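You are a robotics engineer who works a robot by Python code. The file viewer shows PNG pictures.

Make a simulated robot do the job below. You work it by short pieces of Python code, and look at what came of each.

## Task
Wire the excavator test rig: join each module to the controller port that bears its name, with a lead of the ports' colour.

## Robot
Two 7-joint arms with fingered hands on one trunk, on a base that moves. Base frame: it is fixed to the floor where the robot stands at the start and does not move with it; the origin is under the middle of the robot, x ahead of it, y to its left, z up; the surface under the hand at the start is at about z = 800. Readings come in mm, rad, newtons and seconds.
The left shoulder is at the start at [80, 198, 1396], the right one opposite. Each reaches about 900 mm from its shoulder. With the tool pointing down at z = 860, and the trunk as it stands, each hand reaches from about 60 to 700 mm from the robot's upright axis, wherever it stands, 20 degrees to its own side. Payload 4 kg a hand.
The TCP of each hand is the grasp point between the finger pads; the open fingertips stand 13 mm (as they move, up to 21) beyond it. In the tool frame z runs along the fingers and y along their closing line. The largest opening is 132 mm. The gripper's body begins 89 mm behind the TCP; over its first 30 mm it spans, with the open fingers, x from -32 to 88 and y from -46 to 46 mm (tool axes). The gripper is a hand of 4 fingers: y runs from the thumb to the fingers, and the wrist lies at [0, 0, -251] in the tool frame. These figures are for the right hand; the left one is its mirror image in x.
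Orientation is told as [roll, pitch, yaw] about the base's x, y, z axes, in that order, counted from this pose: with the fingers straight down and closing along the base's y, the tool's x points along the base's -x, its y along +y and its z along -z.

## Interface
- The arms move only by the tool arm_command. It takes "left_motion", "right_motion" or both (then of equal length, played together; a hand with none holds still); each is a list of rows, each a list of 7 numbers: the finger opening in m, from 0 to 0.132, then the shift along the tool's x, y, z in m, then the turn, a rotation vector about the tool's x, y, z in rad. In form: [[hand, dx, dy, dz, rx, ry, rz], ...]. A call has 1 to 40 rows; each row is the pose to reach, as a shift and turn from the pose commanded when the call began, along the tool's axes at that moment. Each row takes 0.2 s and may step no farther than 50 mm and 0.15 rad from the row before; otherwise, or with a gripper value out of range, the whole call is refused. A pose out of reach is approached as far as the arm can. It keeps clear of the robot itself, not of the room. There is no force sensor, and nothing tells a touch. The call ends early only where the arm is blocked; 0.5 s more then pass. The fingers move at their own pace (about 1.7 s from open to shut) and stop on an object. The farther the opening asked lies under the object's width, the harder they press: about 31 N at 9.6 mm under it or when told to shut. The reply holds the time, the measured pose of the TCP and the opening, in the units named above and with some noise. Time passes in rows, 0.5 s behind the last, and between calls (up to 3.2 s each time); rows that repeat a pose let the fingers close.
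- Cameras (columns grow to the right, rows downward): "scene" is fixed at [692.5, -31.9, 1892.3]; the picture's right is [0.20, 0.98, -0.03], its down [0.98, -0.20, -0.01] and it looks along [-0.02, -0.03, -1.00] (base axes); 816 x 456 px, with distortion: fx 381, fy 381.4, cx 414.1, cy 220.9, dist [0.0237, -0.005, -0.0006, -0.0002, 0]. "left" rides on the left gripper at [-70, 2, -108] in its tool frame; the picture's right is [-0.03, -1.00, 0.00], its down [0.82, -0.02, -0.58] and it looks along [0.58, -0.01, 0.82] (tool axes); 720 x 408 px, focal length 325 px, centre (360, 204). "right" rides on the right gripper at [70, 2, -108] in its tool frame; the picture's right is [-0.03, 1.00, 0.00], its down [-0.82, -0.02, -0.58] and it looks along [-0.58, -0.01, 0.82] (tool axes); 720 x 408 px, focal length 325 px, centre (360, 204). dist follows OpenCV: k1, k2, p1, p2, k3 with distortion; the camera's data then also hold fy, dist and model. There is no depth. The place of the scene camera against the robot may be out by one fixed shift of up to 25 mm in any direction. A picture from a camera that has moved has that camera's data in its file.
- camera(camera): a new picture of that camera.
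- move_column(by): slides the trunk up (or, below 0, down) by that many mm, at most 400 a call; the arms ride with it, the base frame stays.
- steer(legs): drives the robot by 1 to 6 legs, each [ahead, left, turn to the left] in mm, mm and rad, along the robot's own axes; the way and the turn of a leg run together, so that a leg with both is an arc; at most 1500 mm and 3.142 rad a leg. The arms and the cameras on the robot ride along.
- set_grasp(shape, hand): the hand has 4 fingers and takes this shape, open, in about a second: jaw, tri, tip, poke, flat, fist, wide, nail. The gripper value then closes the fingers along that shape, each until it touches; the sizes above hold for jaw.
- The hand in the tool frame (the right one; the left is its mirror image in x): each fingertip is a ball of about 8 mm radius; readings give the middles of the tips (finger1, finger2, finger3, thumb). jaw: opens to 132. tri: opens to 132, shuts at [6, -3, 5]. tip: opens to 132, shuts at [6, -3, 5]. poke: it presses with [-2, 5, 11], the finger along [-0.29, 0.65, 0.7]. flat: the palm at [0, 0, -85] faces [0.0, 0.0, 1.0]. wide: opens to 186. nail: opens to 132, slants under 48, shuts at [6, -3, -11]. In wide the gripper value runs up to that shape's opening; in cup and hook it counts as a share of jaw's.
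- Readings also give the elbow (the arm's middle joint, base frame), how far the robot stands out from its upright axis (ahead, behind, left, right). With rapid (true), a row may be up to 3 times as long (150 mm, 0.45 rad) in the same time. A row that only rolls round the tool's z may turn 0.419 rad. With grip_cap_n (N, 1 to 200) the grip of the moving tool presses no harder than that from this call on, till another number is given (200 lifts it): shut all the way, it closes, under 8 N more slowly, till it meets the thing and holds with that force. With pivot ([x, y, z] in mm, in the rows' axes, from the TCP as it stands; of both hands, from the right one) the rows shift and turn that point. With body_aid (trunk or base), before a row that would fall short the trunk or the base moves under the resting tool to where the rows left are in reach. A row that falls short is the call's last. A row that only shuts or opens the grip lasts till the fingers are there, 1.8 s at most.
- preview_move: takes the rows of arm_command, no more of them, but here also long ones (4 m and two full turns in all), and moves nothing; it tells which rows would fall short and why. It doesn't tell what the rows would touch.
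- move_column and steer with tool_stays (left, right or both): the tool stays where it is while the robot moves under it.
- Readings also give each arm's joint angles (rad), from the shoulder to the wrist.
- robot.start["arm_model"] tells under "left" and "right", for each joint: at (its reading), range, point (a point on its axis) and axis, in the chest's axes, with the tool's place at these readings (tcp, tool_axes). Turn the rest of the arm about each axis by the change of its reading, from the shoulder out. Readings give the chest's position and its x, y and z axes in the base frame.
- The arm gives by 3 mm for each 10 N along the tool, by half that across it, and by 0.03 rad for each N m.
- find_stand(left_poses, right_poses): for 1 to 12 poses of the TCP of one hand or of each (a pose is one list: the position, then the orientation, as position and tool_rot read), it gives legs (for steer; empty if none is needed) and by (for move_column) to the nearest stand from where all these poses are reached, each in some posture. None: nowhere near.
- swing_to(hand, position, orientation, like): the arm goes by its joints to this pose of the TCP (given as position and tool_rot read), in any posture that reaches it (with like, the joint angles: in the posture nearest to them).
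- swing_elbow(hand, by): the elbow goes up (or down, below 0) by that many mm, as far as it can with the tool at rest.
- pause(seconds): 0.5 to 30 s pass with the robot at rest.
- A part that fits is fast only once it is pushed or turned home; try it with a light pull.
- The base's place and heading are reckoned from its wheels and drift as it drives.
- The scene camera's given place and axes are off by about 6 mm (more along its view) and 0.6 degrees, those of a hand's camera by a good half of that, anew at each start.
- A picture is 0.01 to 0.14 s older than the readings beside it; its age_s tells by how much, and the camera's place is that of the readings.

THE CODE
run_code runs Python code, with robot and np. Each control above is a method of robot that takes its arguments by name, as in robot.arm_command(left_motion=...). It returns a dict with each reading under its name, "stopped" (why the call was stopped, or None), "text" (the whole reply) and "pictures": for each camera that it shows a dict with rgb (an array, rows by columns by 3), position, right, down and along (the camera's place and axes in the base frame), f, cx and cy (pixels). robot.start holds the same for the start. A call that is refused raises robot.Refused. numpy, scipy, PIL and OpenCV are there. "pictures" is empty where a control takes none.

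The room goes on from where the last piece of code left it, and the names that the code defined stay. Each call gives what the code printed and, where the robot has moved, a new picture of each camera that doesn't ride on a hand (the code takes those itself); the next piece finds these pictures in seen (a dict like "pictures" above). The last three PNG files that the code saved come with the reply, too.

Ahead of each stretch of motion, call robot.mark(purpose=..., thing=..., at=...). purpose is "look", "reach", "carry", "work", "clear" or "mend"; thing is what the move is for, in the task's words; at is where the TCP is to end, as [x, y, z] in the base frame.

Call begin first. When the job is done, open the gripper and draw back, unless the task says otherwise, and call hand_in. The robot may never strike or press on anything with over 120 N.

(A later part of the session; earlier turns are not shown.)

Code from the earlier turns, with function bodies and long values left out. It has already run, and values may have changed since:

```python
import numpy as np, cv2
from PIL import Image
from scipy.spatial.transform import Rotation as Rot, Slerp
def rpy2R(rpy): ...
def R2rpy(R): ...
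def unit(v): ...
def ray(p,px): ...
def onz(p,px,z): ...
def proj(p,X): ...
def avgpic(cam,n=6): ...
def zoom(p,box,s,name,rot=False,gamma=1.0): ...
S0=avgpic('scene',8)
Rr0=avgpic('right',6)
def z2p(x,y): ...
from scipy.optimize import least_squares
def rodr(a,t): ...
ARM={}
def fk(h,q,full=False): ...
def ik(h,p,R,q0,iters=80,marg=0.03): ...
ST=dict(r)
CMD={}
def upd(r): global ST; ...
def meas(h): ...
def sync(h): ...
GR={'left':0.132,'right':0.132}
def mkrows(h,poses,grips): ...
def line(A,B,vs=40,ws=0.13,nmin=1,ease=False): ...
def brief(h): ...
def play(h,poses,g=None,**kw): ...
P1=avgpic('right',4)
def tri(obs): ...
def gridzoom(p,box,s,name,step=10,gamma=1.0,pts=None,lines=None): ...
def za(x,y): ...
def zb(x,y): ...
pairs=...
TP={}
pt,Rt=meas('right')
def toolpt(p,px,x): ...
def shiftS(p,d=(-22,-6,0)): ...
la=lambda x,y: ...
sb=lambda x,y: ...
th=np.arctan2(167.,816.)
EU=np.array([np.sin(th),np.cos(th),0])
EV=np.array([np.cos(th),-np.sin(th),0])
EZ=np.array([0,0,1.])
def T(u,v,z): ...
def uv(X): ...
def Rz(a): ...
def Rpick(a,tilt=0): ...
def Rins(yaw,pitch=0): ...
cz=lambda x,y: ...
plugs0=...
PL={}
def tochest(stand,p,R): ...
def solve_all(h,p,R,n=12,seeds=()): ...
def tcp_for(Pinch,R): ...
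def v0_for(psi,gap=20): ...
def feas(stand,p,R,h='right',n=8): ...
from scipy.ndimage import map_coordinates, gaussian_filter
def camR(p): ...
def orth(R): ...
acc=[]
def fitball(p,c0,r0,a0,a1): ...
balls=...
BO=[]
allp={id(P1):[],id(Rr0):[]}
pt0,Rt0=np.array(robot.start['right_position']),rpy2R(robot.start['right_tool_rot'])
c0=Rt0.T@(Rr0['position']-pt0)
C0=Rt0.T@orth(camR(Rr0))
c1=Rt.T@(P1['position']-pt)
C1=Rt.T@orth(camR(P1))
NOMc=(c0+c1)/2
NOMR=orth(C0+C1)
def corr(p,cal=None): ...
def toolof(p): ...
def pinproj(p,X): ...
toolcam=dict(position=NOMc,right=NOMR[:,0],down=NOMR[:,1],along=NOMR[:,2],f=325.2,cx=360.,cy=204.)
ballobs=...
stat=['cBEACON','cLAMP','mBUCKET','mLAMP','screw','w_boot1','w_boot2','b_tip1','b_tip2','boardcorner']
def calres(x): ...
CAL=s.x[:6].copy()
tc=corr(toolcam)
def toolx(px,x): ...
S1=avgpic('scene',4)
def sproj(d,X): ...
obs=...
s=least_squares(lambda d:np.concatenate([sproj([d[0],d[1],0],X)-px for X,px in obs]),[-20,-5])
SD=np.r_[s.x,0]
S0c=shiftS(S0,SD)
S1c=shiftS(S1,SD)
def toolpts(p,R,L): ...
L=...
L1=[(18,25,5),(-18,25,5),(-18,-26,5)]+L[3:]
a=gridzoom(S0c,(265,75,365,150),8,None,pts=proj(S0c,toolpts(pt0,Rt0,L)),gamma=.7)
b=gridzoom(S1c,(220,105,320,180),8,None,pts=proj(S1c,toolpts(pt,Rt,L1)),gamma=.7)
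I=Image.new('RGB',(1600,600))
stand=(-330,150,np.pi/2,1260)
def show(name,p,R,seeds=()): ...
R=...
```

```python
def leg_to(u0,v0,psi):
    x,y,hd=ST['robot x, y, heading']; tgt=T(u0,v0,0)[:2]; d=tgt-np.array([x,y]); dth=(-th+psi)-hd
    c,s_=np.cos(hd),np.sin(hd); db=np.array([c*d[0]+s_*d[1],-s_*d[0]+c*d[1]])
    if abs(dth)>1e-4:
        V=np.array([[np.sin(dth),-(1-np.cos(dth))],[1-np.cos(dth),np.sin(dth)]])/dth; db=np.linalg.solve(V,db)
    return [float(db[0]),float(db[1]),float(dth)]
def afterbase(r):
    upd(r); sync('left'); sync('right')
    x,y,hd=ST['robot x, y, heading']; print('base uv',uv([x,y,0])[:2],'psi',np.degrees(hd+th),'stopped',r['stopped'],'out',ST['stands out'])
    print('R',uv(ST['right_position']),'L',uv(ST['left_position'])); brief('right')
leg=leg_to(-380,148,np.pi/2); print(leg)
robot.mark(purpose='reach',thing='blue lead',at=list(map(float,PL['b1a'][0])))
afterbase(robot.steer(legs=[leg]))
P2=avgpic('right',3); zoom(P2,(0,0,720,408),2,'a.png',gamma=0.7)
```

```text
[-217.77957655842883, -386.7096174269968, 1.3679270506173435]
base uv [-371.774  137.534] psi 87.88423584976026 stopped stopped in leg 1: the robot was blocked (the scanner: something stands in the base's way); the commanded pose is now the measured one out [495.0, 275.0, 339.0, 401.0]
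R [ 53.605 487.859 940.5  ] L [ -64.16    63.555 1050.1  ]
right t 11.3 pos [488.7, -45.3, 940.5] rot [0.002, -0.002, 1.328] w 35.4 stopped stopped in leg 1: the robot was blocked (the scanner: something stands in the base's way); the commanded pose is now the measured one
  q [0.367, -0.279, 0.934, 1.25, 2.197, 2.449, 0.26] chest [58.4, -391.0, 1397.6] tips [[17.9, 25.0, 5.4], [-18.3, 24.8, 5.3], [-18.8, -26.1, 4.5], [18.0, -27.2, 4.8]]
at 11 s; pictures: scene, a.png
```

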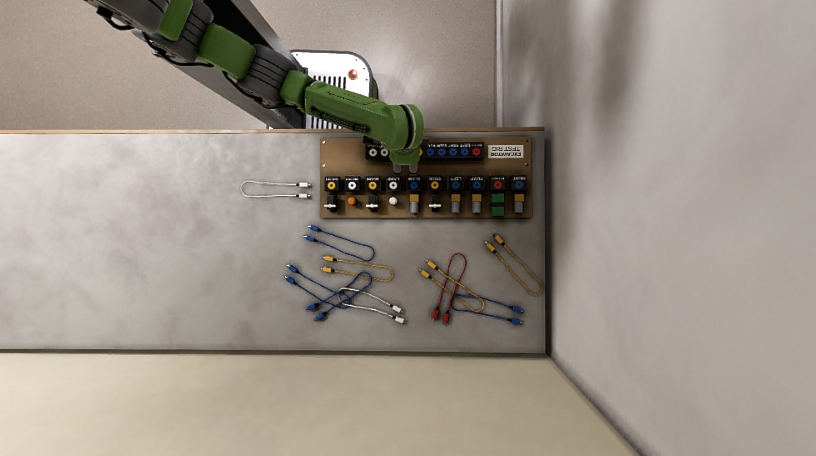

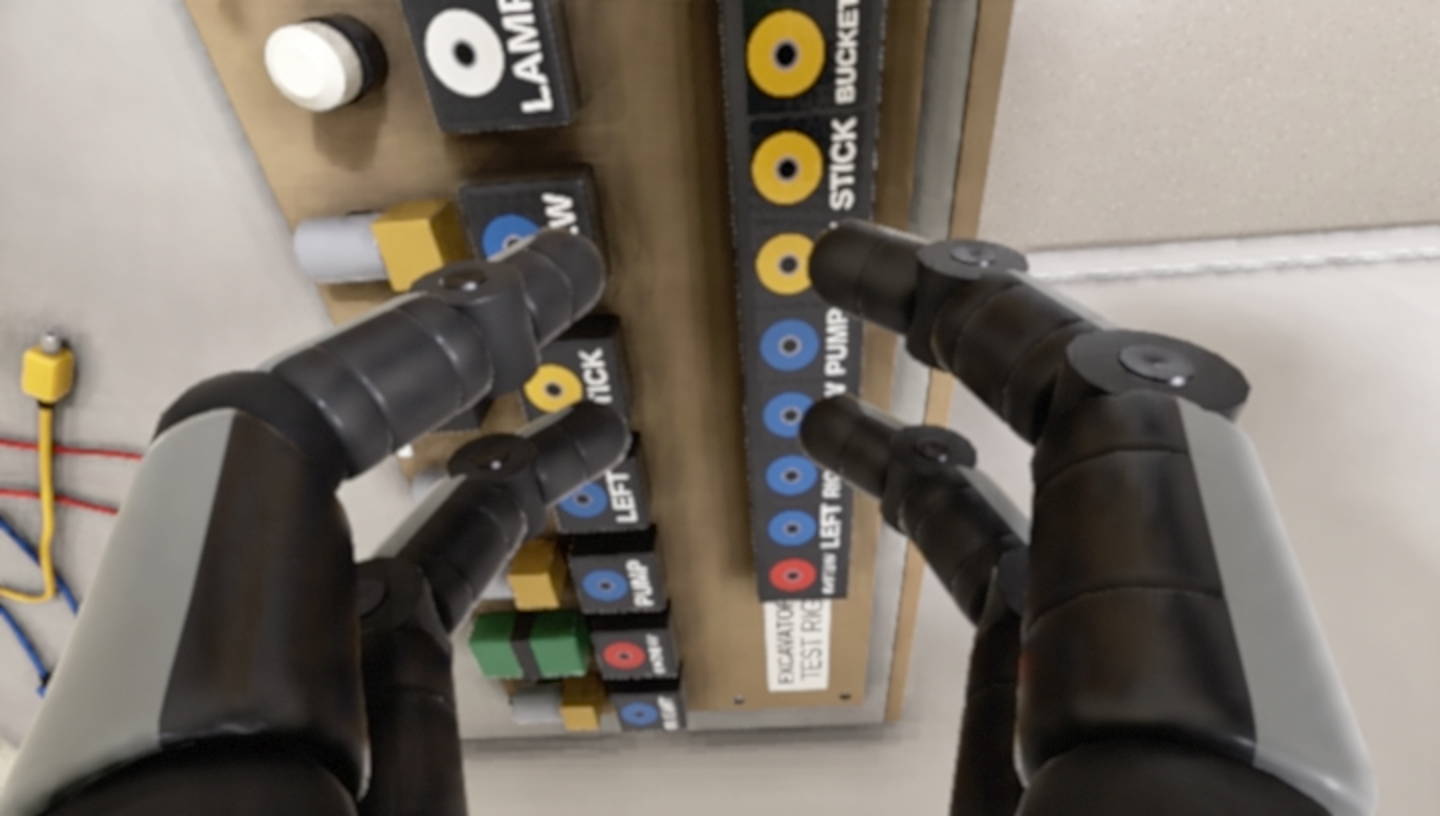

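```python
MN='BUCKET BEACON BOOM LAMP SLEW STICK LEFT PUMP BATTERY RIGHT'.split()
CN='BEACON LAMP BUCKET STICK BOOM PUMP SLEW RIGHT LEFT BATTERY'.split()
COL=dict(BUCKET='y',BOOM='y',STICK='y',BEACON='w',LAMP='w',BATTERY='r',SLEW='b',LEFT='b',PUMP='b',RIGHT='b')
def samp(img,px,order=1):
    return np.stack([map_coordinates(img[...,k],[px[:,1],px[:,0]],order=order,mode='nearest') for k in range(3)],1)
def ringscore(v,c):
    if c=='y': return (v[:,0]+v[:,1])/2-v[:,2]*0.8
    if c=='b': return v[:,2]-v[:,0]*0.7
    if c=='r': return v[:,0]-v[:,1]*0.8
    return v.mean(1)
def fitring(p,X,c,r0=12.5,win=4,fixr=False,n=48,iters=2):
    img=gaussian_filter(p['rgb'].astype(float),(0.5,0.5,0)); X=np.array(X,float)
    for it in range(iters):
        pts=[];st=[]
        rs=np.arange(r0-win,r0+win,0.05)
        for a in np.linspace(0,2*np.pi,n,endpoint=False):
            Q=X+np.outer(rs,[np.cos(a),np.sin(a),0]); px=pinproj(p,Q)
            if px.min()<1 or px[:,0].max()>718 or px[:,1].max()>406: continue
            sc=ringscore(samp(img,px),c); d=-np.gradient(gaussian_filter(sc,5)); i=np.argmax(d)
            pts.append(Q[i,:2]); st.append(sc[max(i-25,0)]-sc[min(i+25,len(sc)-1)])
        pts=np.array(pts);st=np.array(st); k=st>0.5*np.percentile(st,80); pts=pts[k]
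        f=lambda x:np.r_[np.linalg.norm(pts-x[:2],axis=1)-x[2],(x[2]-r0)*(30 if fixr else 0.01)]
        s=least_squares(f,[X[0],X[1],r0],loss='cauchy',f_scale=0.25); X[:2]=s.x[:2]; win=2
    inl=abs(s.fun[:-1])<0.5
    return X,s.x[2],inl.sum(),np.c_[pts[inl],np.full(inl.sum(),X[2])]
RO=[]
def addring(p,g,key,px,z=834):
    pc=corr(p); X,r_,ni,pts=fitring(pc,onz(pc,px,z),COL[key[1]])
    print(g,key,uv(X).round(1),round(r_,2),ni); RO.append(dict(p=p,g=g,key=key,px=pinproj(pc,X)[0],ni=ni,pts=pinproj(pc,pts)))
for key,q in [(('c','BEACON'),(1073,416)),(('c','LAMP'),(1207,440)),(('m','BUCKET'),(504,676)),(('m','BEACON'),(727,708)),(('m','BOOM'),(942,739)),(('m','LAMP'),(1150,769))]: addring(Rr0,0,key,za(*q))
for key,q in [(('c','BEACON'),(1480,327)),(('c','LAMP'),(1653,360)),(('m','BUCKET'),(610,686)),(('m','LAMP'),(1417,810)),(('m','SLEW'),(1662,847))]: addring(P1,0,key,zb(*q))
for key,q in [(('c','BUCKET'),(786,54)),(('c','STICK'),(787,168)),(('c','BOOM'),(788,264)),(('c','PUMP'),(789,345)),(('c','SLEW'),(790,415)),(('c','RIGHT'),(791,476)),(('c','LEFT'),(792,528)),(('c','BATTERY'),(792,575)),(('m','LAMP'),(464,53)),(('m','STICK'),(553,390)),(('m','LEFT'),(582,499)),(('m','PUMP'),(605,585)),(('m','BATTERY'),(623,656)),(('m','RIGHT'),(639,714))]: addring(P2,1,key,np.array(q)/2-.5)
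pt2,Rt2=meas('right'); print(Rt2.T@(P2['position']-pt2), Rot.from_matrix(NOMR.T@Rt2.T@orth(camR(P2))).as_rotvec())
```

```text
0 ('c', 'BEACON') [-46.4 467.2 834. ] 11.19 48
0 ('c', 'LAMP') [-14.7 467.1 834. ] 11.18 48
0 ('m', 'BUCKET') [-162.2  559.2  834. ] 11.24 47
0 ('m', 'BEACON') [-104.5  559.1  834. ] 11.31 48
0 ('m', 'BOOM') [-46.8 559.1 834. ] 11.21 48
0 ('m', 'LAMP') [ 10.9 559.1 834. ] 11.3 45
0 ('c', 'BEACON') [-46.5 467.3 834. ] 11.08 48
0 ('c', 'LAMP') [-14.3 467.  834. ] 11.19 33
0 ('m', 'BUCKET') [-162.9  559.8  834. ] 11.15 48
0 ('m', 'LAMP') [ 12.1 559.9 834. ] 11.3 40
0 ('m', 'SLEW') [ 70.9 559.3 834. ] 11.19 33
1 ('c', 'BUCKET') [ 15.3 462.1 834. ] 11.03 41
1 ('c', 'STICK') [ 47.1 461.7 834. ] 11.06 48
1 ('c', 'BOOM') [ 79.1 461.3 834. ] 11.07 37
1 ('c', 'PUMP') [111.3 460.9 834. ] 11.07 48
1 ('c', 'SLEW') [143.5 460.4 834. ] 11.14 34
1 ('c', 'RIGHT') [175.9 460.1 834. ] 11.15 48
1 ('c', 'LEFT') [208.4 459.7 834. ] 11.2 47
1 ('c', 'BATTERY') [241.1 459.2 834. ] 11.3 47
1 ('m', 'LAMP') [  9.4 553.5 834. ] 11.02 39
1 ('m', 'STICK') [125.4 552.7 834. ] 11.12 35
1 ('m', 'LEFT') [184.3 552.4 834. ] 11.13 34
1 ('m', 'PUMP') [243.3 551.9 834. ] 11.23 43
1 ('m', 'BATTERY') [302.8 551.5 834. ] 11.34 41
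1 ('m', 'RIGHT') [362.6 551.2 834. ] 11.31 44
[  70.696    3.256 -107.735] [ 0.002  0.001 -0.002]
at 11 s; pictures: none, as the robot has not moved
```

```python
Rr0['tool']=(pt0,Rt0); P1['tool']=(pt,Rt); P2['tool']=(pt2,Rt2)
NOMc=np.array([70.,1.6,-108.])
toolcam=dict(position=NOMc,right=NOMR[:,0],down=NOMR[:,1],along=NOMR[:,2],f=325.2,cx=360.,cy=204.)
def camin(cal):
    R2=NOMR@Rot.from_rotvec(cal[3:6]).as_matrix(); return NOMc+NOMR@cal[:3],R2
def mkcam(pT,RT,cal=None,rgb=None):
    c,R2=camin(CAL if cal is None else cal); R=RT@R2
    return dict(position=pT+RT@c,right=R[:,0],down=R[:,1],along=R[:,2],f=325.2,cx=360.,cy=204.,rgb=rgb,tool=(pT,RT))
def corr(p,cal=None):
    return mkcam(*p['tool'],cal,p['rgb'])
def sockrig(key,rg):
    # rg: um0,dm,vm,zm,uc0,dc,vc,zc in rig frame
    if key[0]=='m': return np.array([rg[0]+rg[1]*MN.index(key[1]),rg[2],rg[3]])
    return np.array([rg[4]+rg[5]*CN.index(key[1]),rg[6],rg[7]])
def rig2o(X,g): # g: du,dv,dpsi about the rig point (0,500)
    X=np.array(X,float); c,s_=np.cos(g[2]),np.sin(g[2]); a,b=X[0],X[1]-500
    return T(c*a-s_*b+g[0],s_*a+c*b+500+g[1],X[2])
def bundle(ng,verbose=True):
    pics=[]; 
    for o in RO:
        if not any(o['p'] is q for q in pics): pics.append(o['p'])
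    def res(x):
        cal=x[:6]; rg=x[6:14]; G=np.r_[0,0,x[14:12+3*ng]].reshape(-1,3); D=x[12+3*ng:].reshape(-1,6)
        r=list(cal[:3]/3.5)+list(cal[3:]/0.006)+list((D[:,:3]/0.5).ravel())+list((D[:,3:]/0.0012).ravel())
        tc=mkcam(np.zeros(3),np.eye(3),cal)
        for px,X,w in ballobs: r+=list(w*(pinproj(tc,np.array(X,float))[0]-px)/0.8)
        cams=[mkcam(q['tool'][0]+D[i,:3],Rot.from_rotvec(D[i,3:]).as_matrix()@q['tool'][1],cal) for i,q in enumerate(pics)]
        for o in RO:
            i=[k for k,q in enumerate(pics) if q is o['p']][0]
            r+=list((pinproj(cams[i],rig2o(sockrig(o['key'],rg),G[o['g']]))[0]-o['px'])/(0.2*(48/o['ni'])**2))
        return np.array(r)
    x0=np.r_[CAL,-162,58,559,835,-46,32,467,835,np.zeros(3*ng-2),np.zeros(6*len(pics))]
    s=least_squares(res,x0,x_scale='jac',loss='soft_l1',f_scale=2)
    cov=np.linalg.inv(s.jac.T@s.jac); sd=np.sqrt(np.diag(cov))
    if verbose:
        print('cal',s.x[:3],np.degrees(s.x[3:6]),'sd',sd[:3],np.degrees(sd[3:6])); print('rig',s.x[6:14],sd[6:14]); print('G',s.x[14:12+3*ng]); print('D',s.x[12+3*ng:].reshape(-1,6)); print('rms',np.sqrt(np.mean(s.fun**2)),len(s.fun)); print(s.fun[6+6*len(pics):6+6*len(pics)+2*len(ballobs)].round(1))
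    return s.x[:6],s.x[6:14],np.r_[0,0,s.x[14:12+3*ng]].reshape(-1,3)
CAL,RG,GG=bundle(2)
print(camin(CAL)[0])
for n in ['w_boot1','w_boot2','w_tip1','b_tip1','b_tip2','screw','boardcorner','ctrl_top_near','horn']:
    a,b=pairs[n]; X,e=tri([(corr(Rr0),za(*a)),(corr(P1),zb(*b))]); TP[n]=X; print(n,uv(X),np.round(e,2))
```

```text
cal [2.352 2.108 6.404] [ 0.189 -0.047 -0.065] sd [0.341 0.274 0.34 ] [0.105 0.129 0.126]
rig [-163.246   57.859  557.764  832.81   -46.569   31.888  465.961  833.189] [0.57  0.376 1.238 1.565 1.143 0.219 0.864 1.517]
G [-0.    -2.313 -0.981 -0.007]
D [[ 0.218 -0.087  0.313 -0.    -0.     0.   ]
 [-0.218  0.087 -0.047 -0.     0.    -0.   ]
 [-0.    -0.    -0.26  -0.     0.    -0.   ]]
rms 0.5845921928049072 90
[ 0.6  1.1 -0.3 -0.9 -0.5  1.1 -1.3  0.1  0.1  0.5 -0.5 -1.9  0.9 -0.   2.  -1.8]
[  64.524    3.806 -103.984]
w_boot1 [-271.252  552.961  805.447] [0.28 0.36]
w_boot2 [-272.024  585.228  804.886] [0.28 0.36]
w_tip1 [-228.749  552.392  806.772] [0.45 0.59]
b_tip1 [-237.784  674.891  802.13 ] [0.49 0.6 ]
b_tip2 [-249.014  701.505  805.103] [0.41 0.5 ]
screw [-189.923  500.985  808.624] [0.33 0.44]
boardcorner [-201.604  647.037  808.096] [0.23 0.28]
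ctrl_top_near [-66.093 439.434 829.575] [0.55 0.78]
horn [-179.099  617.467  847.006] [0.71 0.91]
at 11 s; pictures: none, as the robot has not moved
```

```python
D2R=np.pi/180
def Rgb(g,b):
    g*=D2R;b*=D2R; G=EU*np.sin(g)+EV*np.cos(g); z=-EZ*np.cos(b)+G*np.sin(b); x=G*np.cos(b)+EZ*np.sin(b); return np.stack([x,np.cross(z,x),z],1)
PIN=np.array([-18,0,5.])
def pose(w):  # w = u,v,z of the pinch, gamma, beta
    R=Rgb(w[3],w[4]); return T(*w[:3])-R@PIN,R
def cur_w(h='right',near=180):
    p,R=CMD[h]; y=R[:,1]; G=np.cross(EZ,y)
    if G@(R[:,0]+R[:,2]*np.sign(R[2,0]+1e-9)*abs(R[2,0]))<0: G=-G
    g=np.degrees(np.arctan2(G@EU,G@EV)); g+=360*round((near-g)/360); G=unit([G[0],G[1],0])
    b=np.degrees(np.arctan2(R[2,0],R[:,0]@G)); return np.r_[uv(p+R@PIN),g,b]
from scipy.interpolate import PchipInterpolator
def spline(W,vs=45,ws=0.14,slow=None,nmin=1):
    W=np.array(W,float); seg=[max(np.linalg.norm(b[:3]-a[:3])/vs,np.hypot(b[3]-a[3],b[4]-a[4])*D2R/ws,0.3) for a,b in zip(W[:-1],W[1:])]
    t=np.r_[0,np.cumsum(seg)]; f=PchipInterpolator(t,W,axis=0) if len(W)>2 else (lambda x:W[0]+np.outer(np.array(x)/t[-1],W[1]-W[0]))
    tt=np.linspace(0,t[-1],600); F=f(tt); PS=[pose(w) for w in F]
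    c=[max(np.linalg.norm(b[0]-a[0])/vs,np.arccos(np.clip((np.trace(a[1].T@b[1])-1)/2,-1,1))/ws) for a,b in zip(PS[:-1],PS[1:])]
    s=np.r_[0,np.cumsum(c)]; L=s[-1]
    if L>3:
        n=int(np.ceil(L+1.0)); st=np.ones(n); st[0]=.55; st[-1]=.45; ss=np.cumsum(st)/st.sum()*L
    else:
        n=max(int(np.ceil(L)),nmin); ss=np.arange(1,n+1)/n*L
    ws_=f(np.interp(ss,s,tt)); ws_[-1]=W[-1]
    return [pose(w) for w in ws_]
def chest():
    return np.array(ST['chest position'],float),np.array(ST['chest axes'],float).T
def simpath(ps,q0=None,dz=0,du=0,pr=True,every=3):
    q=np.array(ST['right_joint angles'] if q0 is None else q0,float); c,H=chest(); c=c+EZ*dz+EU*du; bad=0
    for i,(p,R) in enumerate(ps):
        qn,ep,er=ik('right',H.T@(p-c),H.T@R,q,marg=0.02); dq=abs(qn-q).max(); q=qn
        P=fk('right',q,True)[2]; fail=ep>2 or er>0.02; bad+=fail
        if pr and (i%every==0 or i==len(ps)-1 or (fail and bad<3)): print(i,q.round(2),'dq %.2f'%dq,'elb',uv(H@P[3]+c).round(),'wr',uv(H@P[5]+c).round(),'FAIL %.0f %.2f'%(ep,er) if fail else '')
    return q,bad
w0=cur_w(near=270); print(w0)
ps=spline([w0,[-215,680,1010,75,0]]); q,_=simpath(ps,every=5)
q,_=simpath([pose([-215,680,870,75,0]),pose([-215,680,808,75,0])],q,dz=-140)
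for g in (0,360):
    print(g); simpath(spline([[-215,680,808,75,0],[-215,680,880,75,0],[66,600,930,g,70],[66,558,880,g,87]]),q,dz=-140,every=4)
```

```text
[ 71.6   488.586 935.536 267.655  -0.115]
0 [ 0.38 -0.3   0.94  1.27  2.18  2.47  0.31] dq 0.05 elb [-227.  369. 1124.] wr [  47.  491. 1193.] 
5 [ 0.51 -0.4   0.96  1.43  2.06  2.62  0.73] dq 0.08 elb [-255.  364. 1119.] wr [  -5.  518. 1208.] 
10 [ 0.68 -0.45  0.96  1.53  1.92  2.78  1.1 ] dq 0.07 elb [-270.  362. 1118.] wr [ -51.  551. 1223.] 
15 [ 0.86 -0.5   1.06  1.49  1.86  2.84  1.52] dq 0.10 elb [-275.  368. 1128.] wr [ -97.  592. 1238.] 
20 [ 1.07 -0.5   1.18  1.37  1.86  2.84  1.99] dq 0.09 elb [-276.  384. 1143.] wr [-147.  640. 1253.] 
25 [ 1.25 -0.43  1.24  1.24  1.86  2.84  2.41] dq 0.04 elb [-279.  409. 1156.] wr [-198.  685. 1266.] 
0 [ 1.25 -0.43  1.24  1.24  1.86  2.84  2.41] dq 0.00 elb [-279.  409. 1016.] wr [-198.  685. 1126.] 
1 [ 1.25 -0.28  0.82  1.46  2.03  2.66  2.57] dq 0.43 elb [-280.  404.  971.] wr [-198.  685. 1064.] 
0
0 [ 1.25 -0.32  0.96  1.41  1.93  2.77  2.48] dq 0.14 elb [-279.  407.  984.] wr [-198.  685. 1089.] 
4 [ 1.14 -0.4   1.16  1.47  2.    2.83  2.94] dq 0.19 elb [-271.  406. 1006.] wr [-170.  649. 1165.] 
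5 [ 1.14 -0.32  0.99  1.65  2.01  2.84  2.98] dq 0.17 elb [-271.  408.  988.] wr [-175.  639. 1166.] FAIL 19 0.08
6 [ 1.15 -0.24  0.78  1.83  2.02  2.84  2.98] dq 0.20 elb [-271.  409.  970.] wr [-183.  629. 1165.] FAIL 43 0.19
8 [ 1.09  0.19 -0.08  2.44  1.93  2.84  2.98] dq 0.55 elb [-263.  414.  930.] wr [-178.  595. 1163.] FAIL 84 0.42
12 [ 0.43  0.41 -0.09  2.55  0.98  2.84  2.98] dq 0.28 elb [-162.  406.  956.] wr [ -58.  459. 1240.] FAIL 169 0.69
16 [0.03 0.4  0.07 2.55 0.52 2.84 2.98] dq 0.07 elb [-128.  347.  969.] wr [ -53.  352. 1267.] FAIL 254 0.74
17 [-0.01  0.38  0.08  2.55  0.5   2.84  2.98] dq 0.04 elb [-131.  341.  967.] wr [ -54.  343. 1264.] FAIL 263 0.78
360
0 [ 1.25 -0.32  0.95  1.41  1.93  2.77  2.48] dq 0.14 elb [-279.  407.  984.] wr [-198.  685. 1089.] 
4 [ 1.21 -0.53  1.5   1.09  1.94  2.81  2.11] dq 0.10 elb [-277.  405. 1047.] wr [-184.  677. 1157.] 
8 [ 1.16 -0.55  1.64  0.93  2.02  2.78  1.65] dq 0.13 elb [-272.  408. 1068.] wr [-167.  680. 1166.] 
10 [ 1.14 -0.5   1.64  0.86  1.99  2.84  1.36] dq 0.12 elb [-267.  415. 1072.] wr [-155.  686. 1166.] FAIL 4 0.01
11 [ 1.12 -0.48  1.64  0.82  1.99  2.84  1.24] dq 0.12 elb [-264.  420. 1075.] wr [-148.  690. 1163.] FAIL 8 0.01
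12 [ 1.11 -0.44  1.64  0.77  1.99  2.84  1.12] dq 0.12 elb [-260.  425. 1078.] wr [-138.  695. 1161.] FAIL 12 0.02
16 [ 1.02 -0.2   1.64  0.4   1.95  2.84  0.63] dq 0.12 elb [-233.  457. 1107.] wr [ -85.  721. 1155.] FAIL 25 0.01
20 [0.9  0.04 1.64 0.05 1.82 2.84 0.17] dq 0.11 elb [-200.  473. 1144.] wr [ -18.  721. 1159.] FAIL 18 0.00
24 [ 0.75  0.05  1.64  0.05  1.63  2.84 -0.29] dq 0.11 elb [-180.  457. 1145.] wr [  37.  674. 1160.] FAIL 10 0.05
28 [ 0.57  0.14  1.53  0.06  1.41  2.84 -0.71] dq 0.10 elb [-147.  444. 1144.] wr [ 104.  620. 1156.] 
32 [ 0.4  -0.03  1.55  0.23  1.45  2.52 -0.84] dq 0.09 elb [-151.  405. 1117.] wr [ 127.  535. 1138.] 
36 [ 0.22 -0.37  1.62  0.5   1.51  2.11 -0.85] dq 0.11 elb [-193.  364. 1083.] wr [ 103.  443. 1104.] 
40 [-0.02 -0.59  1.51  0.62  1.23  1.87 -0.57] dq 0.17 elb [-238.  337. 1045.] wr [ 66. 344. 998.] 
42 [-0.13 -0.43  1.29  0.46  0.97  2.02 -0.41] dq 0.08 elb [-219.  329. 1023.] wr [ 66. 303. 911.]
at 11 s; pictures: none, as the robot has not moved
```

```python
def Rw(w): return Rgb(w[3],w[4])@Rz(-w[5]*D2R)
def pose(w):  # w = u,v,z of the pinch, lean heading, lean, roll
    R=Rw(w); return T(*w[:3])-R@PIN,R
def wof(pR,like):
    p,R=pR; like=np.array(like,float)
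    b=np.degrees(np.arccos(np.clip(-R[2,2],-1,1)))
    if b>12:
        g=np.degrees(np.arctan2(R[:,2]@EU,R[:,2]@EV)); g+=360*round((like[3]-g)/360)
    else:
        g=like[3]; G=EU*np.sin(g*D2R)+EV*np.cos(g*D2R); b=np.degrees(np.arctan2(R[:,2]@G,-R[2,2]))
    M=Rgb(g,b).T@R; r_=-np.degrees(np.arctan2(M[1,0],M[0,0])); r_+=360*round((like[5]-r_)/360)
    return np.r_[uv(p+R@PIN),g,b,r_]
def spline(W,vs=45,ws=0.14,nmin=1,fine=False):
    W=np.array(W,float); seg=[max(np.linalg.norm(b[:3]-a[:3])/vs,np.linalg.norm(b[3:]-a[3:])*D2R/ws,0.3) for a,b in zip(W[:-1],W[1:])]
    t=np.r_[0,np.cumsum(seg)]; f=PchipInterpolator(t,W,axis=0) if len(W)>2 else (lambda x:W[0]+np.outer(np.array(x)/t[-1],W[1]-W[0]))
    tt=np.linspace(0,t[-1],500); F=f(tt); PS=[pose(w) for w in F]
    c=[max(np.linalg.norm(b[0]-a[0])/vs,np.arccos(np.clip((np.trace(a[1].T@b[1])-1)/2,-1,1))/ws,1e-6) for a,b in zip(PS[:-1],PS[1:])]
    s=np.r_[0,np.cumsum(c)]; L=s[-1]
    if L>3:
        n=int(np.ceil(L+1.0)); st=np.ones(n); st[0]=.55; st[-1]=.45; ss=np.cumsum(st)/st.sum()*L
    else:
        n=max(int(np.ceil(L)),nmin); ss=np.arange(1,n+1)/n*L
    ws_=f(np.interp(ss,s,tt)); ws_[-1]=W[-1]
    return [pose(w) for w in ws_]
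def snap(n=3):
    p=avgpic('right',n); p['tool']=meas('right'); p['tips']=np.array(ST['right_fingertips']); p['w']=ST['right_gripper_width']
    q=corr(p); q['raw']=p; return q
def prev(ps,g=None):
    g=GR['right'] if g is None else g
    k=max(1,int(np.ceil(len(ps)/40))); sub=ps[::-1][::k][::-1]
    r=robot.preview_move(right_motion=mkrows('right',sub,[g]*len(sub))); print('PREVIEW',r['text'][:700]); return r
GC=GG[1].copy()
def SK(key): return rig2o(sockrig(key,RG),GC)
# scene camera in the rig frame
obs=[(('c',n),z2p(714+(1232-714)*i/9,162-2*i/9)) for i,n in enumerate(CN)]+[(('m',n),z2p(507+(1445-507)*i/9,326-4*i/9)) for i,n in enumerate(MN)]
def scn(p,x):
    q=dict(p); Rr=Rot.from_rotvec(x[3:]).as_matrix(); q['position']=p['position']+x[:3]
    for k in ['right','down','along']: q[k]=Rr@p[k]
    return q
def fitscene():
    global SX
    s=least_squares(lambda x:np.r_[np.concatenate([proj(scn(S0,x),SK(k))[0]-px for k,px in obs])/0.3,x[:3]/15,x[3:]/0.01],np.zeros(6)); SX=s.x; print('scene',SX,np.std(s.fun[:-6])*.3)
fitscene()
def replugs():
    Sx=scn(S0,SX)
    for n,(c,t) in plugs0.items():
        C=onz(Sx,cz(*c),807); Tt=onz(Sx,cz(*t),807); PL[n]=(C,unit(Tt-C))
replugs(); print({n:uv(PL[n][0])[:2].round().tolist() for n in PL})
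sync('right'); WC=wof(CMD['right'],[0,0,0,20,0,-110]); print(WC)
c=uv(PL['b1a'][0])
Wt=[c[0]+4,c[1]+1,950,20,0,-306]
ps=spline([WC,Wt]); simpath(ps,every=8); r=prev(ps,0.022); print(r.keys())
```

```text
scene [ -7.655 -16.534  -1.781   0.011   0.009   0.004] 0.21292324572445495
{'b1a': [-220.0, 676.0], 'b1b': [-232.0, 707.0], 'y1a': [-176.0, 763.0], 'y1b': [-181.0, 795.0], 'b2a': [-280.0, 793.0], 'b2b': [-287.0, 826.0], 'b3a': [-225.0, 900.0], 'b3b': [-201.0, 927.0], 'w2a': [17.0, 904.0], 'w2b': [26.0, 935.0], 'y2a': [116.0, 779.0], 'y2b': [98.0, 805.0], 'ra': [126.0, 916.0], 'rb': [156.0, 928.0], 'b4a': [355.0, 902.0], 'b4b': [353.0, 936.0], 'y3a': [304.0, 706.0], 'y3b': [281.0, 729.0]}
[  71.6    488.586  935.536   20.      -0.062 -112.345]
0 [ 0.38 -0.29  0.94  1.27  2.18  2.47  0.31] dq 0.05 elb [-226.  369. 1124.] wr [  47.  491. 1192.] 
8 [ 0.61 -0.41  0.86  1.53  2.06  2.62  1.05] dq 0.09 elb [-269.  360. 1108.] wr [ -33.  536. 1197.] 
16 [ 0.9  -0.35  0.74  1.65  1.94  2.76  1.71] dq 0.08 elb [-278.  366. 1098.] wr [-107.  600. 1201.] 
24 [ 1.23 -0.19  0.63  1.62  1.86  2.84  2.38] dq 0.10 elb [-279.  404. 1096.] wr [-194.  678. 1206.] 
25 [ 1.25 -0.18  0.62  1.62  1.86  2.84  2.43] dq 0.04 elb [-280.  407. 1096.] wr [-199.  682. 1206.] 
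PREVIEW right hand would fall short: row 24, 25, 26 (row 24: joint 3, 7 at its end (1 is at the shoulder); short by 3.0 mm and 0.401 rad; another posture of the arm reaches the last pose; with body_aid the robot looks for a place from which the rows are in reach)
right fingertips at the last pose, as now bent (base frame): [[659.0, -328.0, 950.0], [642.0, -360.0, 950.0], [597.0, -336.0, 950.0], [613.0, -304.0, 950.0]]
dict_keys(['stopped', 'text', 'right hand would fall short', 'right fingertips at the last pose, as now bent (base frame)', 'pictures'])
at 11 s; pictures: scene
```

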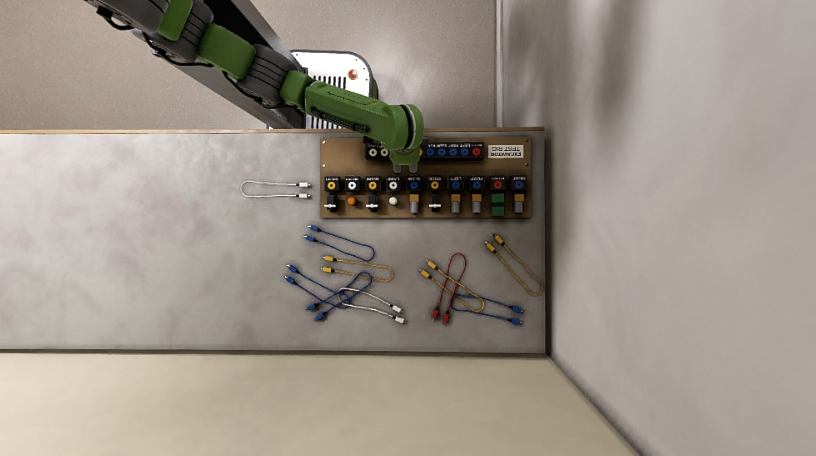

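```python
c_,H=chest(); pf,Rf=fk('right',ST['right_joint angles']); print(H@pf+c_-meas('right')[0],Rot.from_matrix(H@Rf@meas('right')[1].T).as_rotvec())
for rho in (-240,-270,-285,-306):
    print(rho); prev(spline([WC,[c[0]+4,c[1]+1,950,20,0,rho]]),0.022)
print('low'); prev(spline([WC,[c[0]+4,c[1]+1,870,20,0,-306]]),0.022)
print('late roll'); prev(spline([WC,[c[0]+4,c[1]+1,950,20,0,-200],[c[0]+4,c[1]+1,950,20,0,-306]]),0.022)
print('other way'); prev(spline([WC,[c[0]+4,c[1]+1,950,20,0,54]]),0.022)
```

```text
[-0.603 -0.042 -0.974] [-0.001 -0.001  0.001]
-240
PREVIEW every row is in reach
right fingertips at the last pose, as now bent (base frame): [[617.0, -304.0, 950.0], [640.0, -332.0, 950.0], [600.0, -364.0, 950.0], [577.0, -337.0, 950.0]]
-270
PREVIEW every row is in reach
right fingertips at the last pose, as now bent (base frame): [[640.0, -309.0, 950.0], [645.0, -344.0, 950.0], [595.0, -352.0, 950.0], [588.0, -316.0, 950.0]]
-285
PREVIEW every row is in reach
right fingertips at the last pose, as now bent (base frame): [[649.0, -315.0, 950.0], [645.0, -351.0, 950.0], [594.0, -345.0, 950.0], [598.0, -309.0, 950.0]]
-306
PREVIEW right hand would fall short: row 24, 25, 26 (row 24: joint 3, 7 at its end (1 is at the shoulder); short by 3.0 mm and 0.401 rad; another posture of the arm reaches the last pose; with body_aid the robot looks for a place from which the rows are in reach)
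right fingertips at the last pose, as now bent (base frame): [[659.0, -328.0, 950.0], [642.0, -360.0, 950.0], [597.0, -336.0, 950.0], [613.0, -304.0, 950.0]]
low
PREVIEW right hand would fall short: row 24, 25, 26 (row 24: joint 3, 7 at its end (1 is at the shoulder); short by 2.0 mm and 0.244 rad; another posture of the arm reaches the last pose; with body_aid the robot looks for a place from which the rows are in reach)
right fingertips at the last pose, as now bent (base frame): [[659.0, -328.0, 870.0], [643.0, -360.0, 870.0], [597.0, -336.0, 870.0], [613.0, -304.0, 870.0]]
late roll
PREVIEW right hand would fall short: row 24, 25, 26 (row 24: joint 3, 7 at its end (1 is at the shoulder); short by 2.0 mm and 0.454 rad; another posture of the arm reaches the last pose; with body_aid the robot looks for a place from which the rows are in reach)
right fingertips at the last pose, as now bent (base frame): [[659.0, -328.0, 950.0], [642.0, -360.0, 950.0], [597.0, -336.0, 950.0], [613.0, -304.0, 950.0]]
other way
PREVIEW right hand would fall short: row 21, 22 (row 21: joint 3, 7 at its end (1 is at the shoulder); short by 17.0 mm and 0.157 rad; another posture of the arm reaches the last pose; with body_aid the robot looks for a place from which the rows are in reach)
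right fingertips at the last pose, as now bent (base frame): [[659.0, -328.0, 950.0], [642.0, -360.0, 950.0], [597.0, -336.0, 950.0], [613.0, -304.0, 950.0]]
at 11 s; pictures: scene
```

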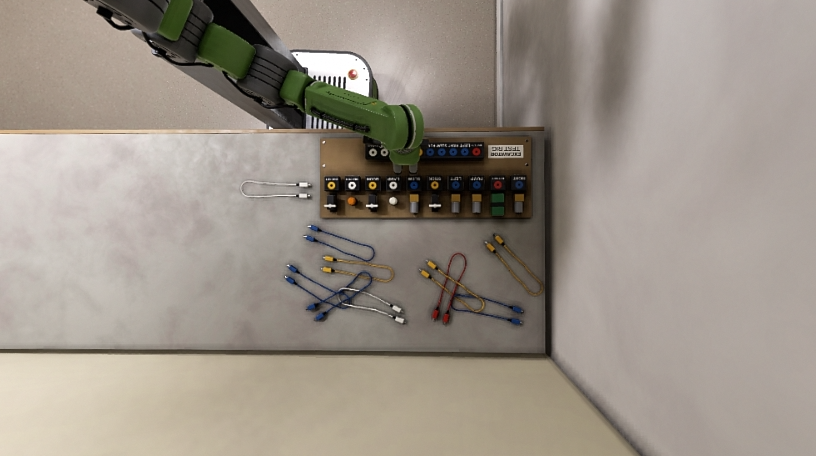

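```python
def manifold(pR,q0,dz=0,du=0,pr=True):
    c_,H=chest(); c_=c_+EZ*dz+EU*du; p=H.T@(pR[0]-c_); R=H.T@pR[1]; out=[]
    for q3 in np.linspace(-0.45,1.65,8):
        def f(x):
            q=np.r_[x[:2],q3,x[2:]]; pp,RR=fk('right',q); return np.r_[(pp-p)/300,Rot.from_matrix(RR@R.T).as_rotvec()]
        s=least_squares(f,np.r_[q0[0],q0[1]-(q3-q0[2])*.7,q0[3]-(q3-q0[2])*.3,q0[4:]])
        q=np.r_[s.x[:2],q3,s.x[2:]]; P=fk('right',q,True)[2]; out.append((q,s.cost))
        if pr: print(q.round(2),'%.3f'%np.sqrt(2*s.cost),uv(H@P[3]+c_).round())
    return out
q0=np.array([1.25,-0.18,0.62,1.62,1.86,2.84,2.43])
for z in (950,870,808): print(z); manifold(pose([c[0],c[1],z,20,0,-306]),q0)
```

```text
950
[ 1.26  0.35 -0.45  2.22  1.57  3.14  2.12] 0.040 [-280.  408. 1069.]
[ 1.26  0.19 -0.15  2.08  1.57  3.14  2.12] 0.046 [-280.  408. 1066.]
[1.26 0.05 0.15 1.92 1.57 3.14 2.12] 0.032 [-280.  408. 1072.]
[ 1.26 -0.09  0.45  1.74  1.63  3.09  2.18] 0.000 [-280.  409. 1085.]
[ 1.26 -0.26  0.75  1.53  1.96  2.74  2.51] 0.000 [-282.  402. 1104.]
[ 1.26 -0.41  1.05  1.3   2.14  2.52  2.69] 0.000 [-284.  395. 1130.]
[ 1.26 -0.56  1.35  1.04  2.29  2.31  2.84] 0.000 [-285.  388. 1163.]
[ 1.26 -0.69  1.65  0.74  2.42  2.11  2.97] 0.000 [-286.  385. 1201.]
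870
[ 1.26  0.29 -0.45  2.05  2.22  2.42  2.77] 0.000 [-285.  391. 1065.]
[ 1.26  0.14 -0.15  1.91  2.21  2.43  2.76] 0.000 [-285.  392. 1063.]
[ 1.26 -0.01  0.15  1.74  2.23  2.4   2.79] 0.000 [-285.  391. 1068.]
[ 1.26 -0.16  0.45  1.55  2.29  2.32  2.84] 0.000 [-285.  389. 1081.]
[ 1.26 -0.31  0.75  1.33  2.36  2.21  2.91] 0.000 [-286.  386. 1101.]
[ 1.26 -0.45  1.05  1.08  2.44  2.07  2.99] 0.000 [-286.  385. 1128.]
[ 1.26 -0.57  1.35  0.79  2.53  1.91  3.08] 0.000 [-286.  387. 1162.]
[ 1.26 -0.64  1.65  0.42  2.62  1.72  3.17] 0.000 [-284.  395. 1204.]
808
[ 1.26  0.27 -0.45  1.86  2.43  2.08  2.99] 0.000 [-286.  385. 1064.]
[ 1.26  0.12 -0.15  1.72  2.43  2.09  2.98] 0.000 [-286.  385. 1062.]
[ 1.26 -0.03  0.15  1.56  2.44  2.07  3.  ] 0.000 [-286.  385. 1067.]
[ 1.26 -0.17  0.45  1.36  2.48  2.    3.03] 0.000 [-286.  386. 1081.]
[ 1.26 -0.31  0.75  1.13  2.53  1.91  3.08] 0.000 [-286.  387. 1101.]
[ 1.26 -0.42  1.05  0.85  2.59  1.78  3.14] 0.000 [-284.  392. 1130.]
[ 1.26 -0.5   1.35  0.5   2.66  1.61  3.21] 0.000 [-282.  402. 1166.]
[ 1.26 -0.48  1.65 -0.01  2.75  1.38  3.3 ] 0.000 [-275.  424. 1217.]
at 11 s; pictures: none, as the robot has not moved
```

```python
for zt in (1000,980):
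    prev(spline([WC,[c[0]+4,c[1]+1,zt,20,0,-306]]),0.022)
    prev(spline([WC,[c[0]+4,c[1]+1,zt,20,0,-306],[c[0]+4,c[1]+1,938,20,0,-306]]),0.022)
for rho in (-290,-295,-300): prev(spline([WC,[c[0]+4,c[1]+1,938,20,0,rho]]),0.022)
```

```text
PREVIEW right hand would fall short: row 24, 25, 26 (row 24: joint 3, 7 at its end (1 is at the shoulder); short by 3.0 mm and 0.576 rad; another posture of the arm reaches the last pose; with body_aid the robot looks for a place from which the rows are in reach)
right fingertips at the last pose, as now bent (base frame): [[659.0, -328.0, 1000.0], [642.0, -359.0, 1000.0], [597.0, -336.0, 1000.0], [613.0, -304.0, 1000.0]]
PREVIEW right hand would fall short: row 24, 25, 26, 27 (row 24: joint 3, 7 at its end (1 is at the shoulder); short by 2.0 mm and 0.541 rad; another posture of the arm reaches the last pose; with body_aid the robot looks for a place from which the rows are in reach)
right fingertips at the last pose, as now bent (base frame): [[659.0, -328.0, 938.0], [643.0, -360.0, 938.0], [597.0, -336.0, 938.0], [613.0, -304.0, 938.0]]
PREVIEW right hand would fall short: row 24, 25, 26 (row 24: joint 3, 7 at its end (1 is at the shoulder); short by 3.0 mm and 0.489 rad; another posture of the arm reaches the last pose; with body_aid the robot looks for a place from which the rows are in reach)
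right fingertips at the last pose, as now bent (base frame): [[659.0, -328.0, 980.0], [642.0, -360.0, 980.0], [597.0, -336.0, 980.0], [613.0, -304.0, 980.0]]
PREVIEW right hand would fall short: row 24, 25, 26, 27 (row 24: joint 3, 7 at its end (1 is at the shoulder); short by 3.0 mm and 0.506 rad; another posture of the arm reaches the last pose; with body_aid the robot looks for a place from which the rows are in reach)
right fingertips at the last pose, as now bent (base frame): [[659.0, -328.0, 938.0], [643.0, -360.0, 938.0], [597.0, -336.0, 938.0], [613.0, -304.0, 938.0]]
PREVIEW every row is in reach
right fingertips at the last pose, as now bent (base frame): [[652.0, -318.0, 938.0], [645.0, -353.0, 938.0], [595.0, -343.0, 938.0], [601.0, -307.0, 938.0]]
PREVIEW right hand would fall short: row 24 (row 24: joint 3, 7 at its end (1 is at the shoulder); short by 2.0 mm and 0.436 rad; another posture of the arm reaches the last pose; with body_aid the robot looks for a place from which the rows are in reach)
right fingertips at the last pose, as now bent (base frame): [[654.0, -321.0, 938.0], [644.0, -355.0, 938.0], [595.0, -341.0, 938.0], [605.0, -306.0, 938.0]]
PREVIEW right hand would fall short: row 24, 25 (row 24: joint 3, 7 at its end (1 is at the shoulder); short by 2.0 mm and 0.384 rad; another posture of the arm reaches the last pose; with body_aid the robot looks for a place from which the rows are in reach)
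right fingertips at the last pose, as now bent (base frame): [[657.0, -324.0, 938.0], [644.0, -357.0, 938.0], [596.0, -339.0, 938.0], [608.0, -305.0, 938.0]]
at 11 s; pictures: scene
```

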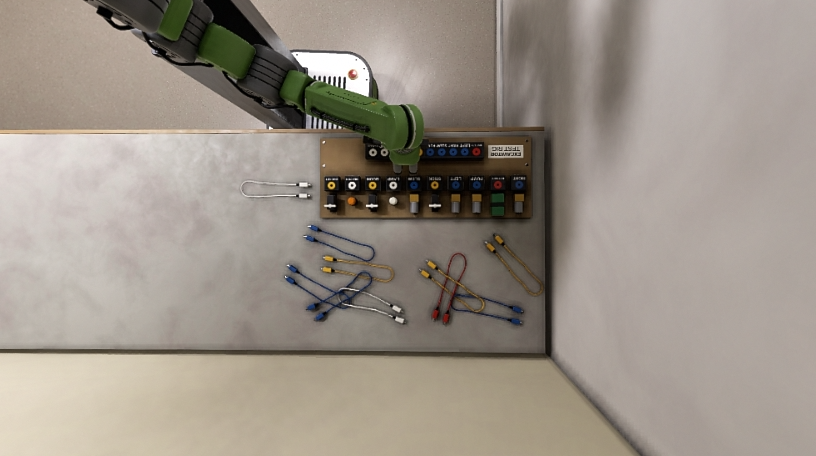

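```python
def mkrows(h,poses,grips):
    p0,R_0=CMD[h]; rows=[]; last=np.zeros(3)
    for (p,R),g in zip(poses,grips):
        rv=Rot.from_matrix(R_0.T@R).as_rotvec(); a=np.linalg.norm(rv)
        if a>1e-6:
            alt=rv*(a-2*np.pi)/a
            if np.linalg.norm(alt-last)<np.linalg.norm(rv-last): rv=alt
        last=rv; rows.append([float(g)]+list(map(float,R_0.T@(p-p0)/1000))+list(map(float,rv)))
    return rows
def prev(ps,g=None):
    g=GR['right'] if g is None else g
    k=max(1,int(np.ceil(len(ps)/40))); sub=ps[::-1][::k][::-1]
    r=robot.preview_move(right_motion=mkrows('right',sub,[g]*len(sub))); ok='every row is in reach' in r['text']
    if not ok: print('PREVIEW',r['text'].split('\n')[0][:600])
    return ok
Wt=np.array([c[0]+4,c[1]+1,980,20,0,-306])
ps=spline([WC,Wt])
if prev(ps,0.022):
    robot.mark(purpose='reach',thing='blue lead',at=list(map(float,PL['b1a'][0])))
    play('right',ps,0.022); WC=Wt
    P3=snap()
    afterbase(robot.move_column(by=-115))
    P4=snap(); zoom(P4,(0,0,720,408),2,'a.png',gamma=0.7)
    print(P3['tool'][1].T@(P3['raw']['position']-P3['tool'][0]),P4['tool'][1].T@(P4['raw']['position']-P4['tool'][0]))
```

```text
err [ 0.886 -1.34  -0.5  ] [ 0.    -0.001 -0.   ]
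right t 17.0 pos [629.3, -333.0, 984.5] rot [0.001, 0.001, -2.052] w 22.4 stopped None
  q [1.248, -0.314, 0.932, 1.45, 1.831, 2.876, 2.396] chest [59.5, -393.0, 1399.8] tips [[18.0, 19.8, 4.6], [-18.4, 18.7, 5.6], [-18.2, -18.4, 4.9], [18.4, -19.0, 5.3]]
base uv [-371.754  137.632] psi 87.88423584976026 stopped None out [401.0, 275.0, 337.0, 604.0]
R [-199.432  683.873  869.9  ] L [-64.904  63.911 935.9  ]
right t 18.8 pos [630.0, -332.5, 869.9] rot [0.003, -0.001, -2.05] w 22.4 stopped None
  q [1.244, -0.304, 0.904, 1.463, 1.845, 2.859, 2.412] chest [58.0, -392.9, 1289.1] tips [[18.0, 19.8, 4.6], [-18.4, 18.7, 5.6], [-18.2, -18.4, 4.9], [18.4, -19.0, 5.3]]
[  69.982    0.625 -107.03 ] [  68.332    0.826 -108.266]
at 19 s; pictures: scene, a.png
```

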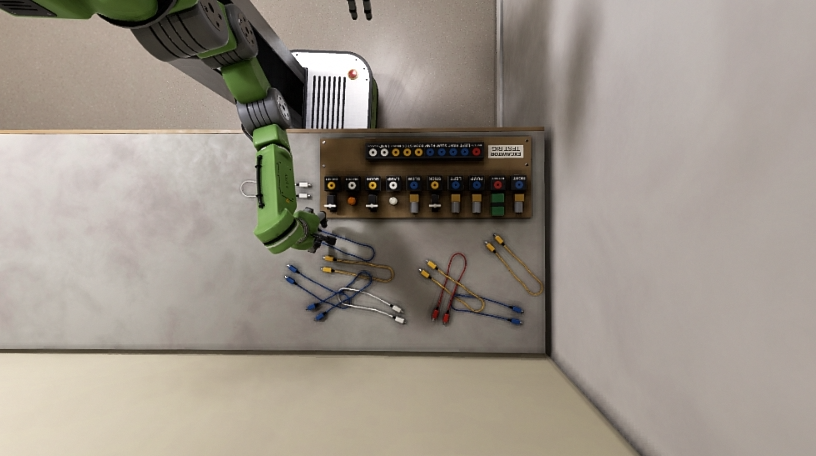

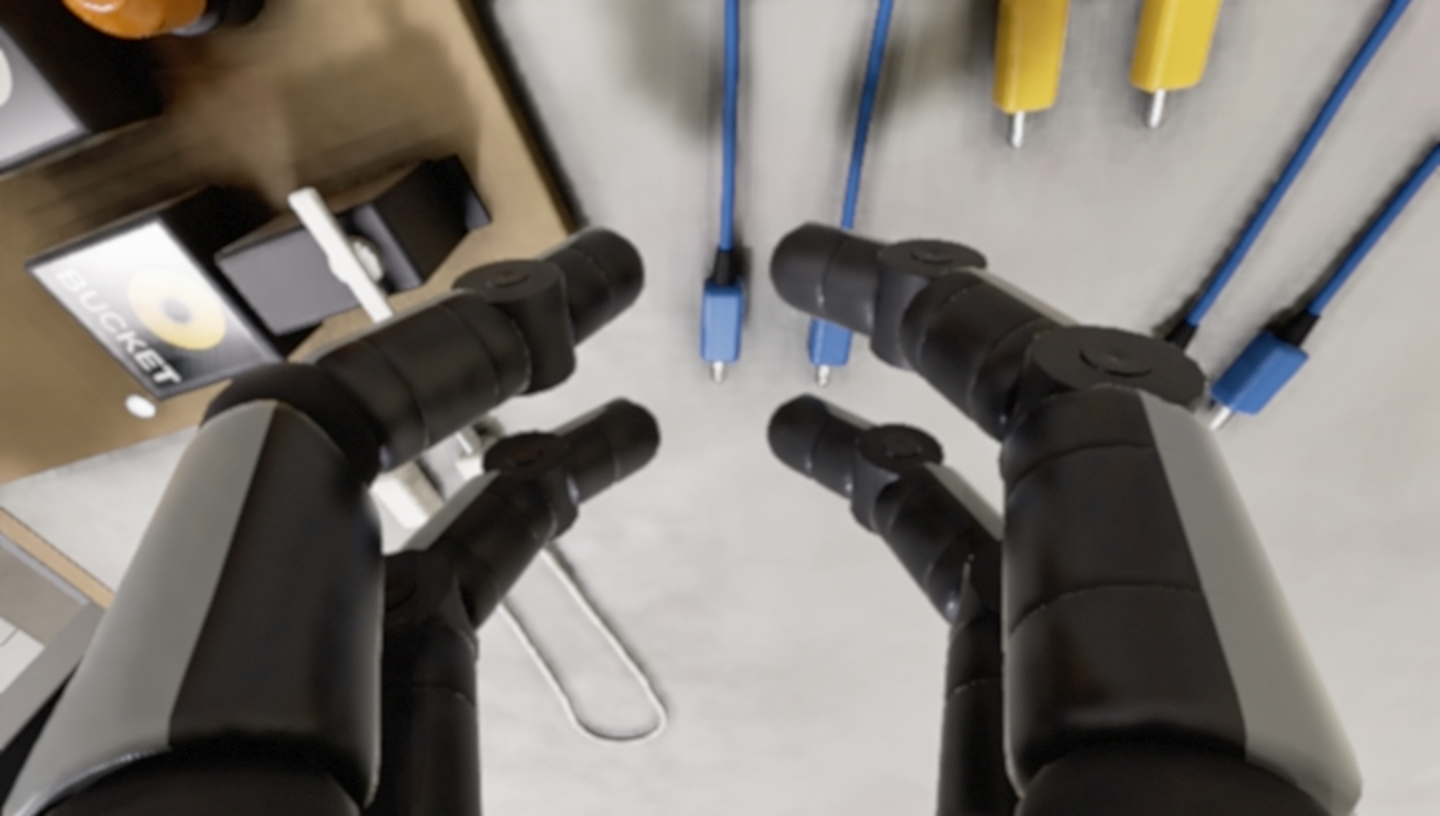

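```python
gridzoom(P4,(335,110,440,205),12,'a.png',step=10,gamma=.8)
gridzoom(P4,(480,0,680,230),5,'b.png',step=20,gamma=.8)
zoom(P3,(0,0,720,408),2,'c.png',gamma=.7)
```

```text
at 19 s; pictures: a.png, b.png, c.png
```

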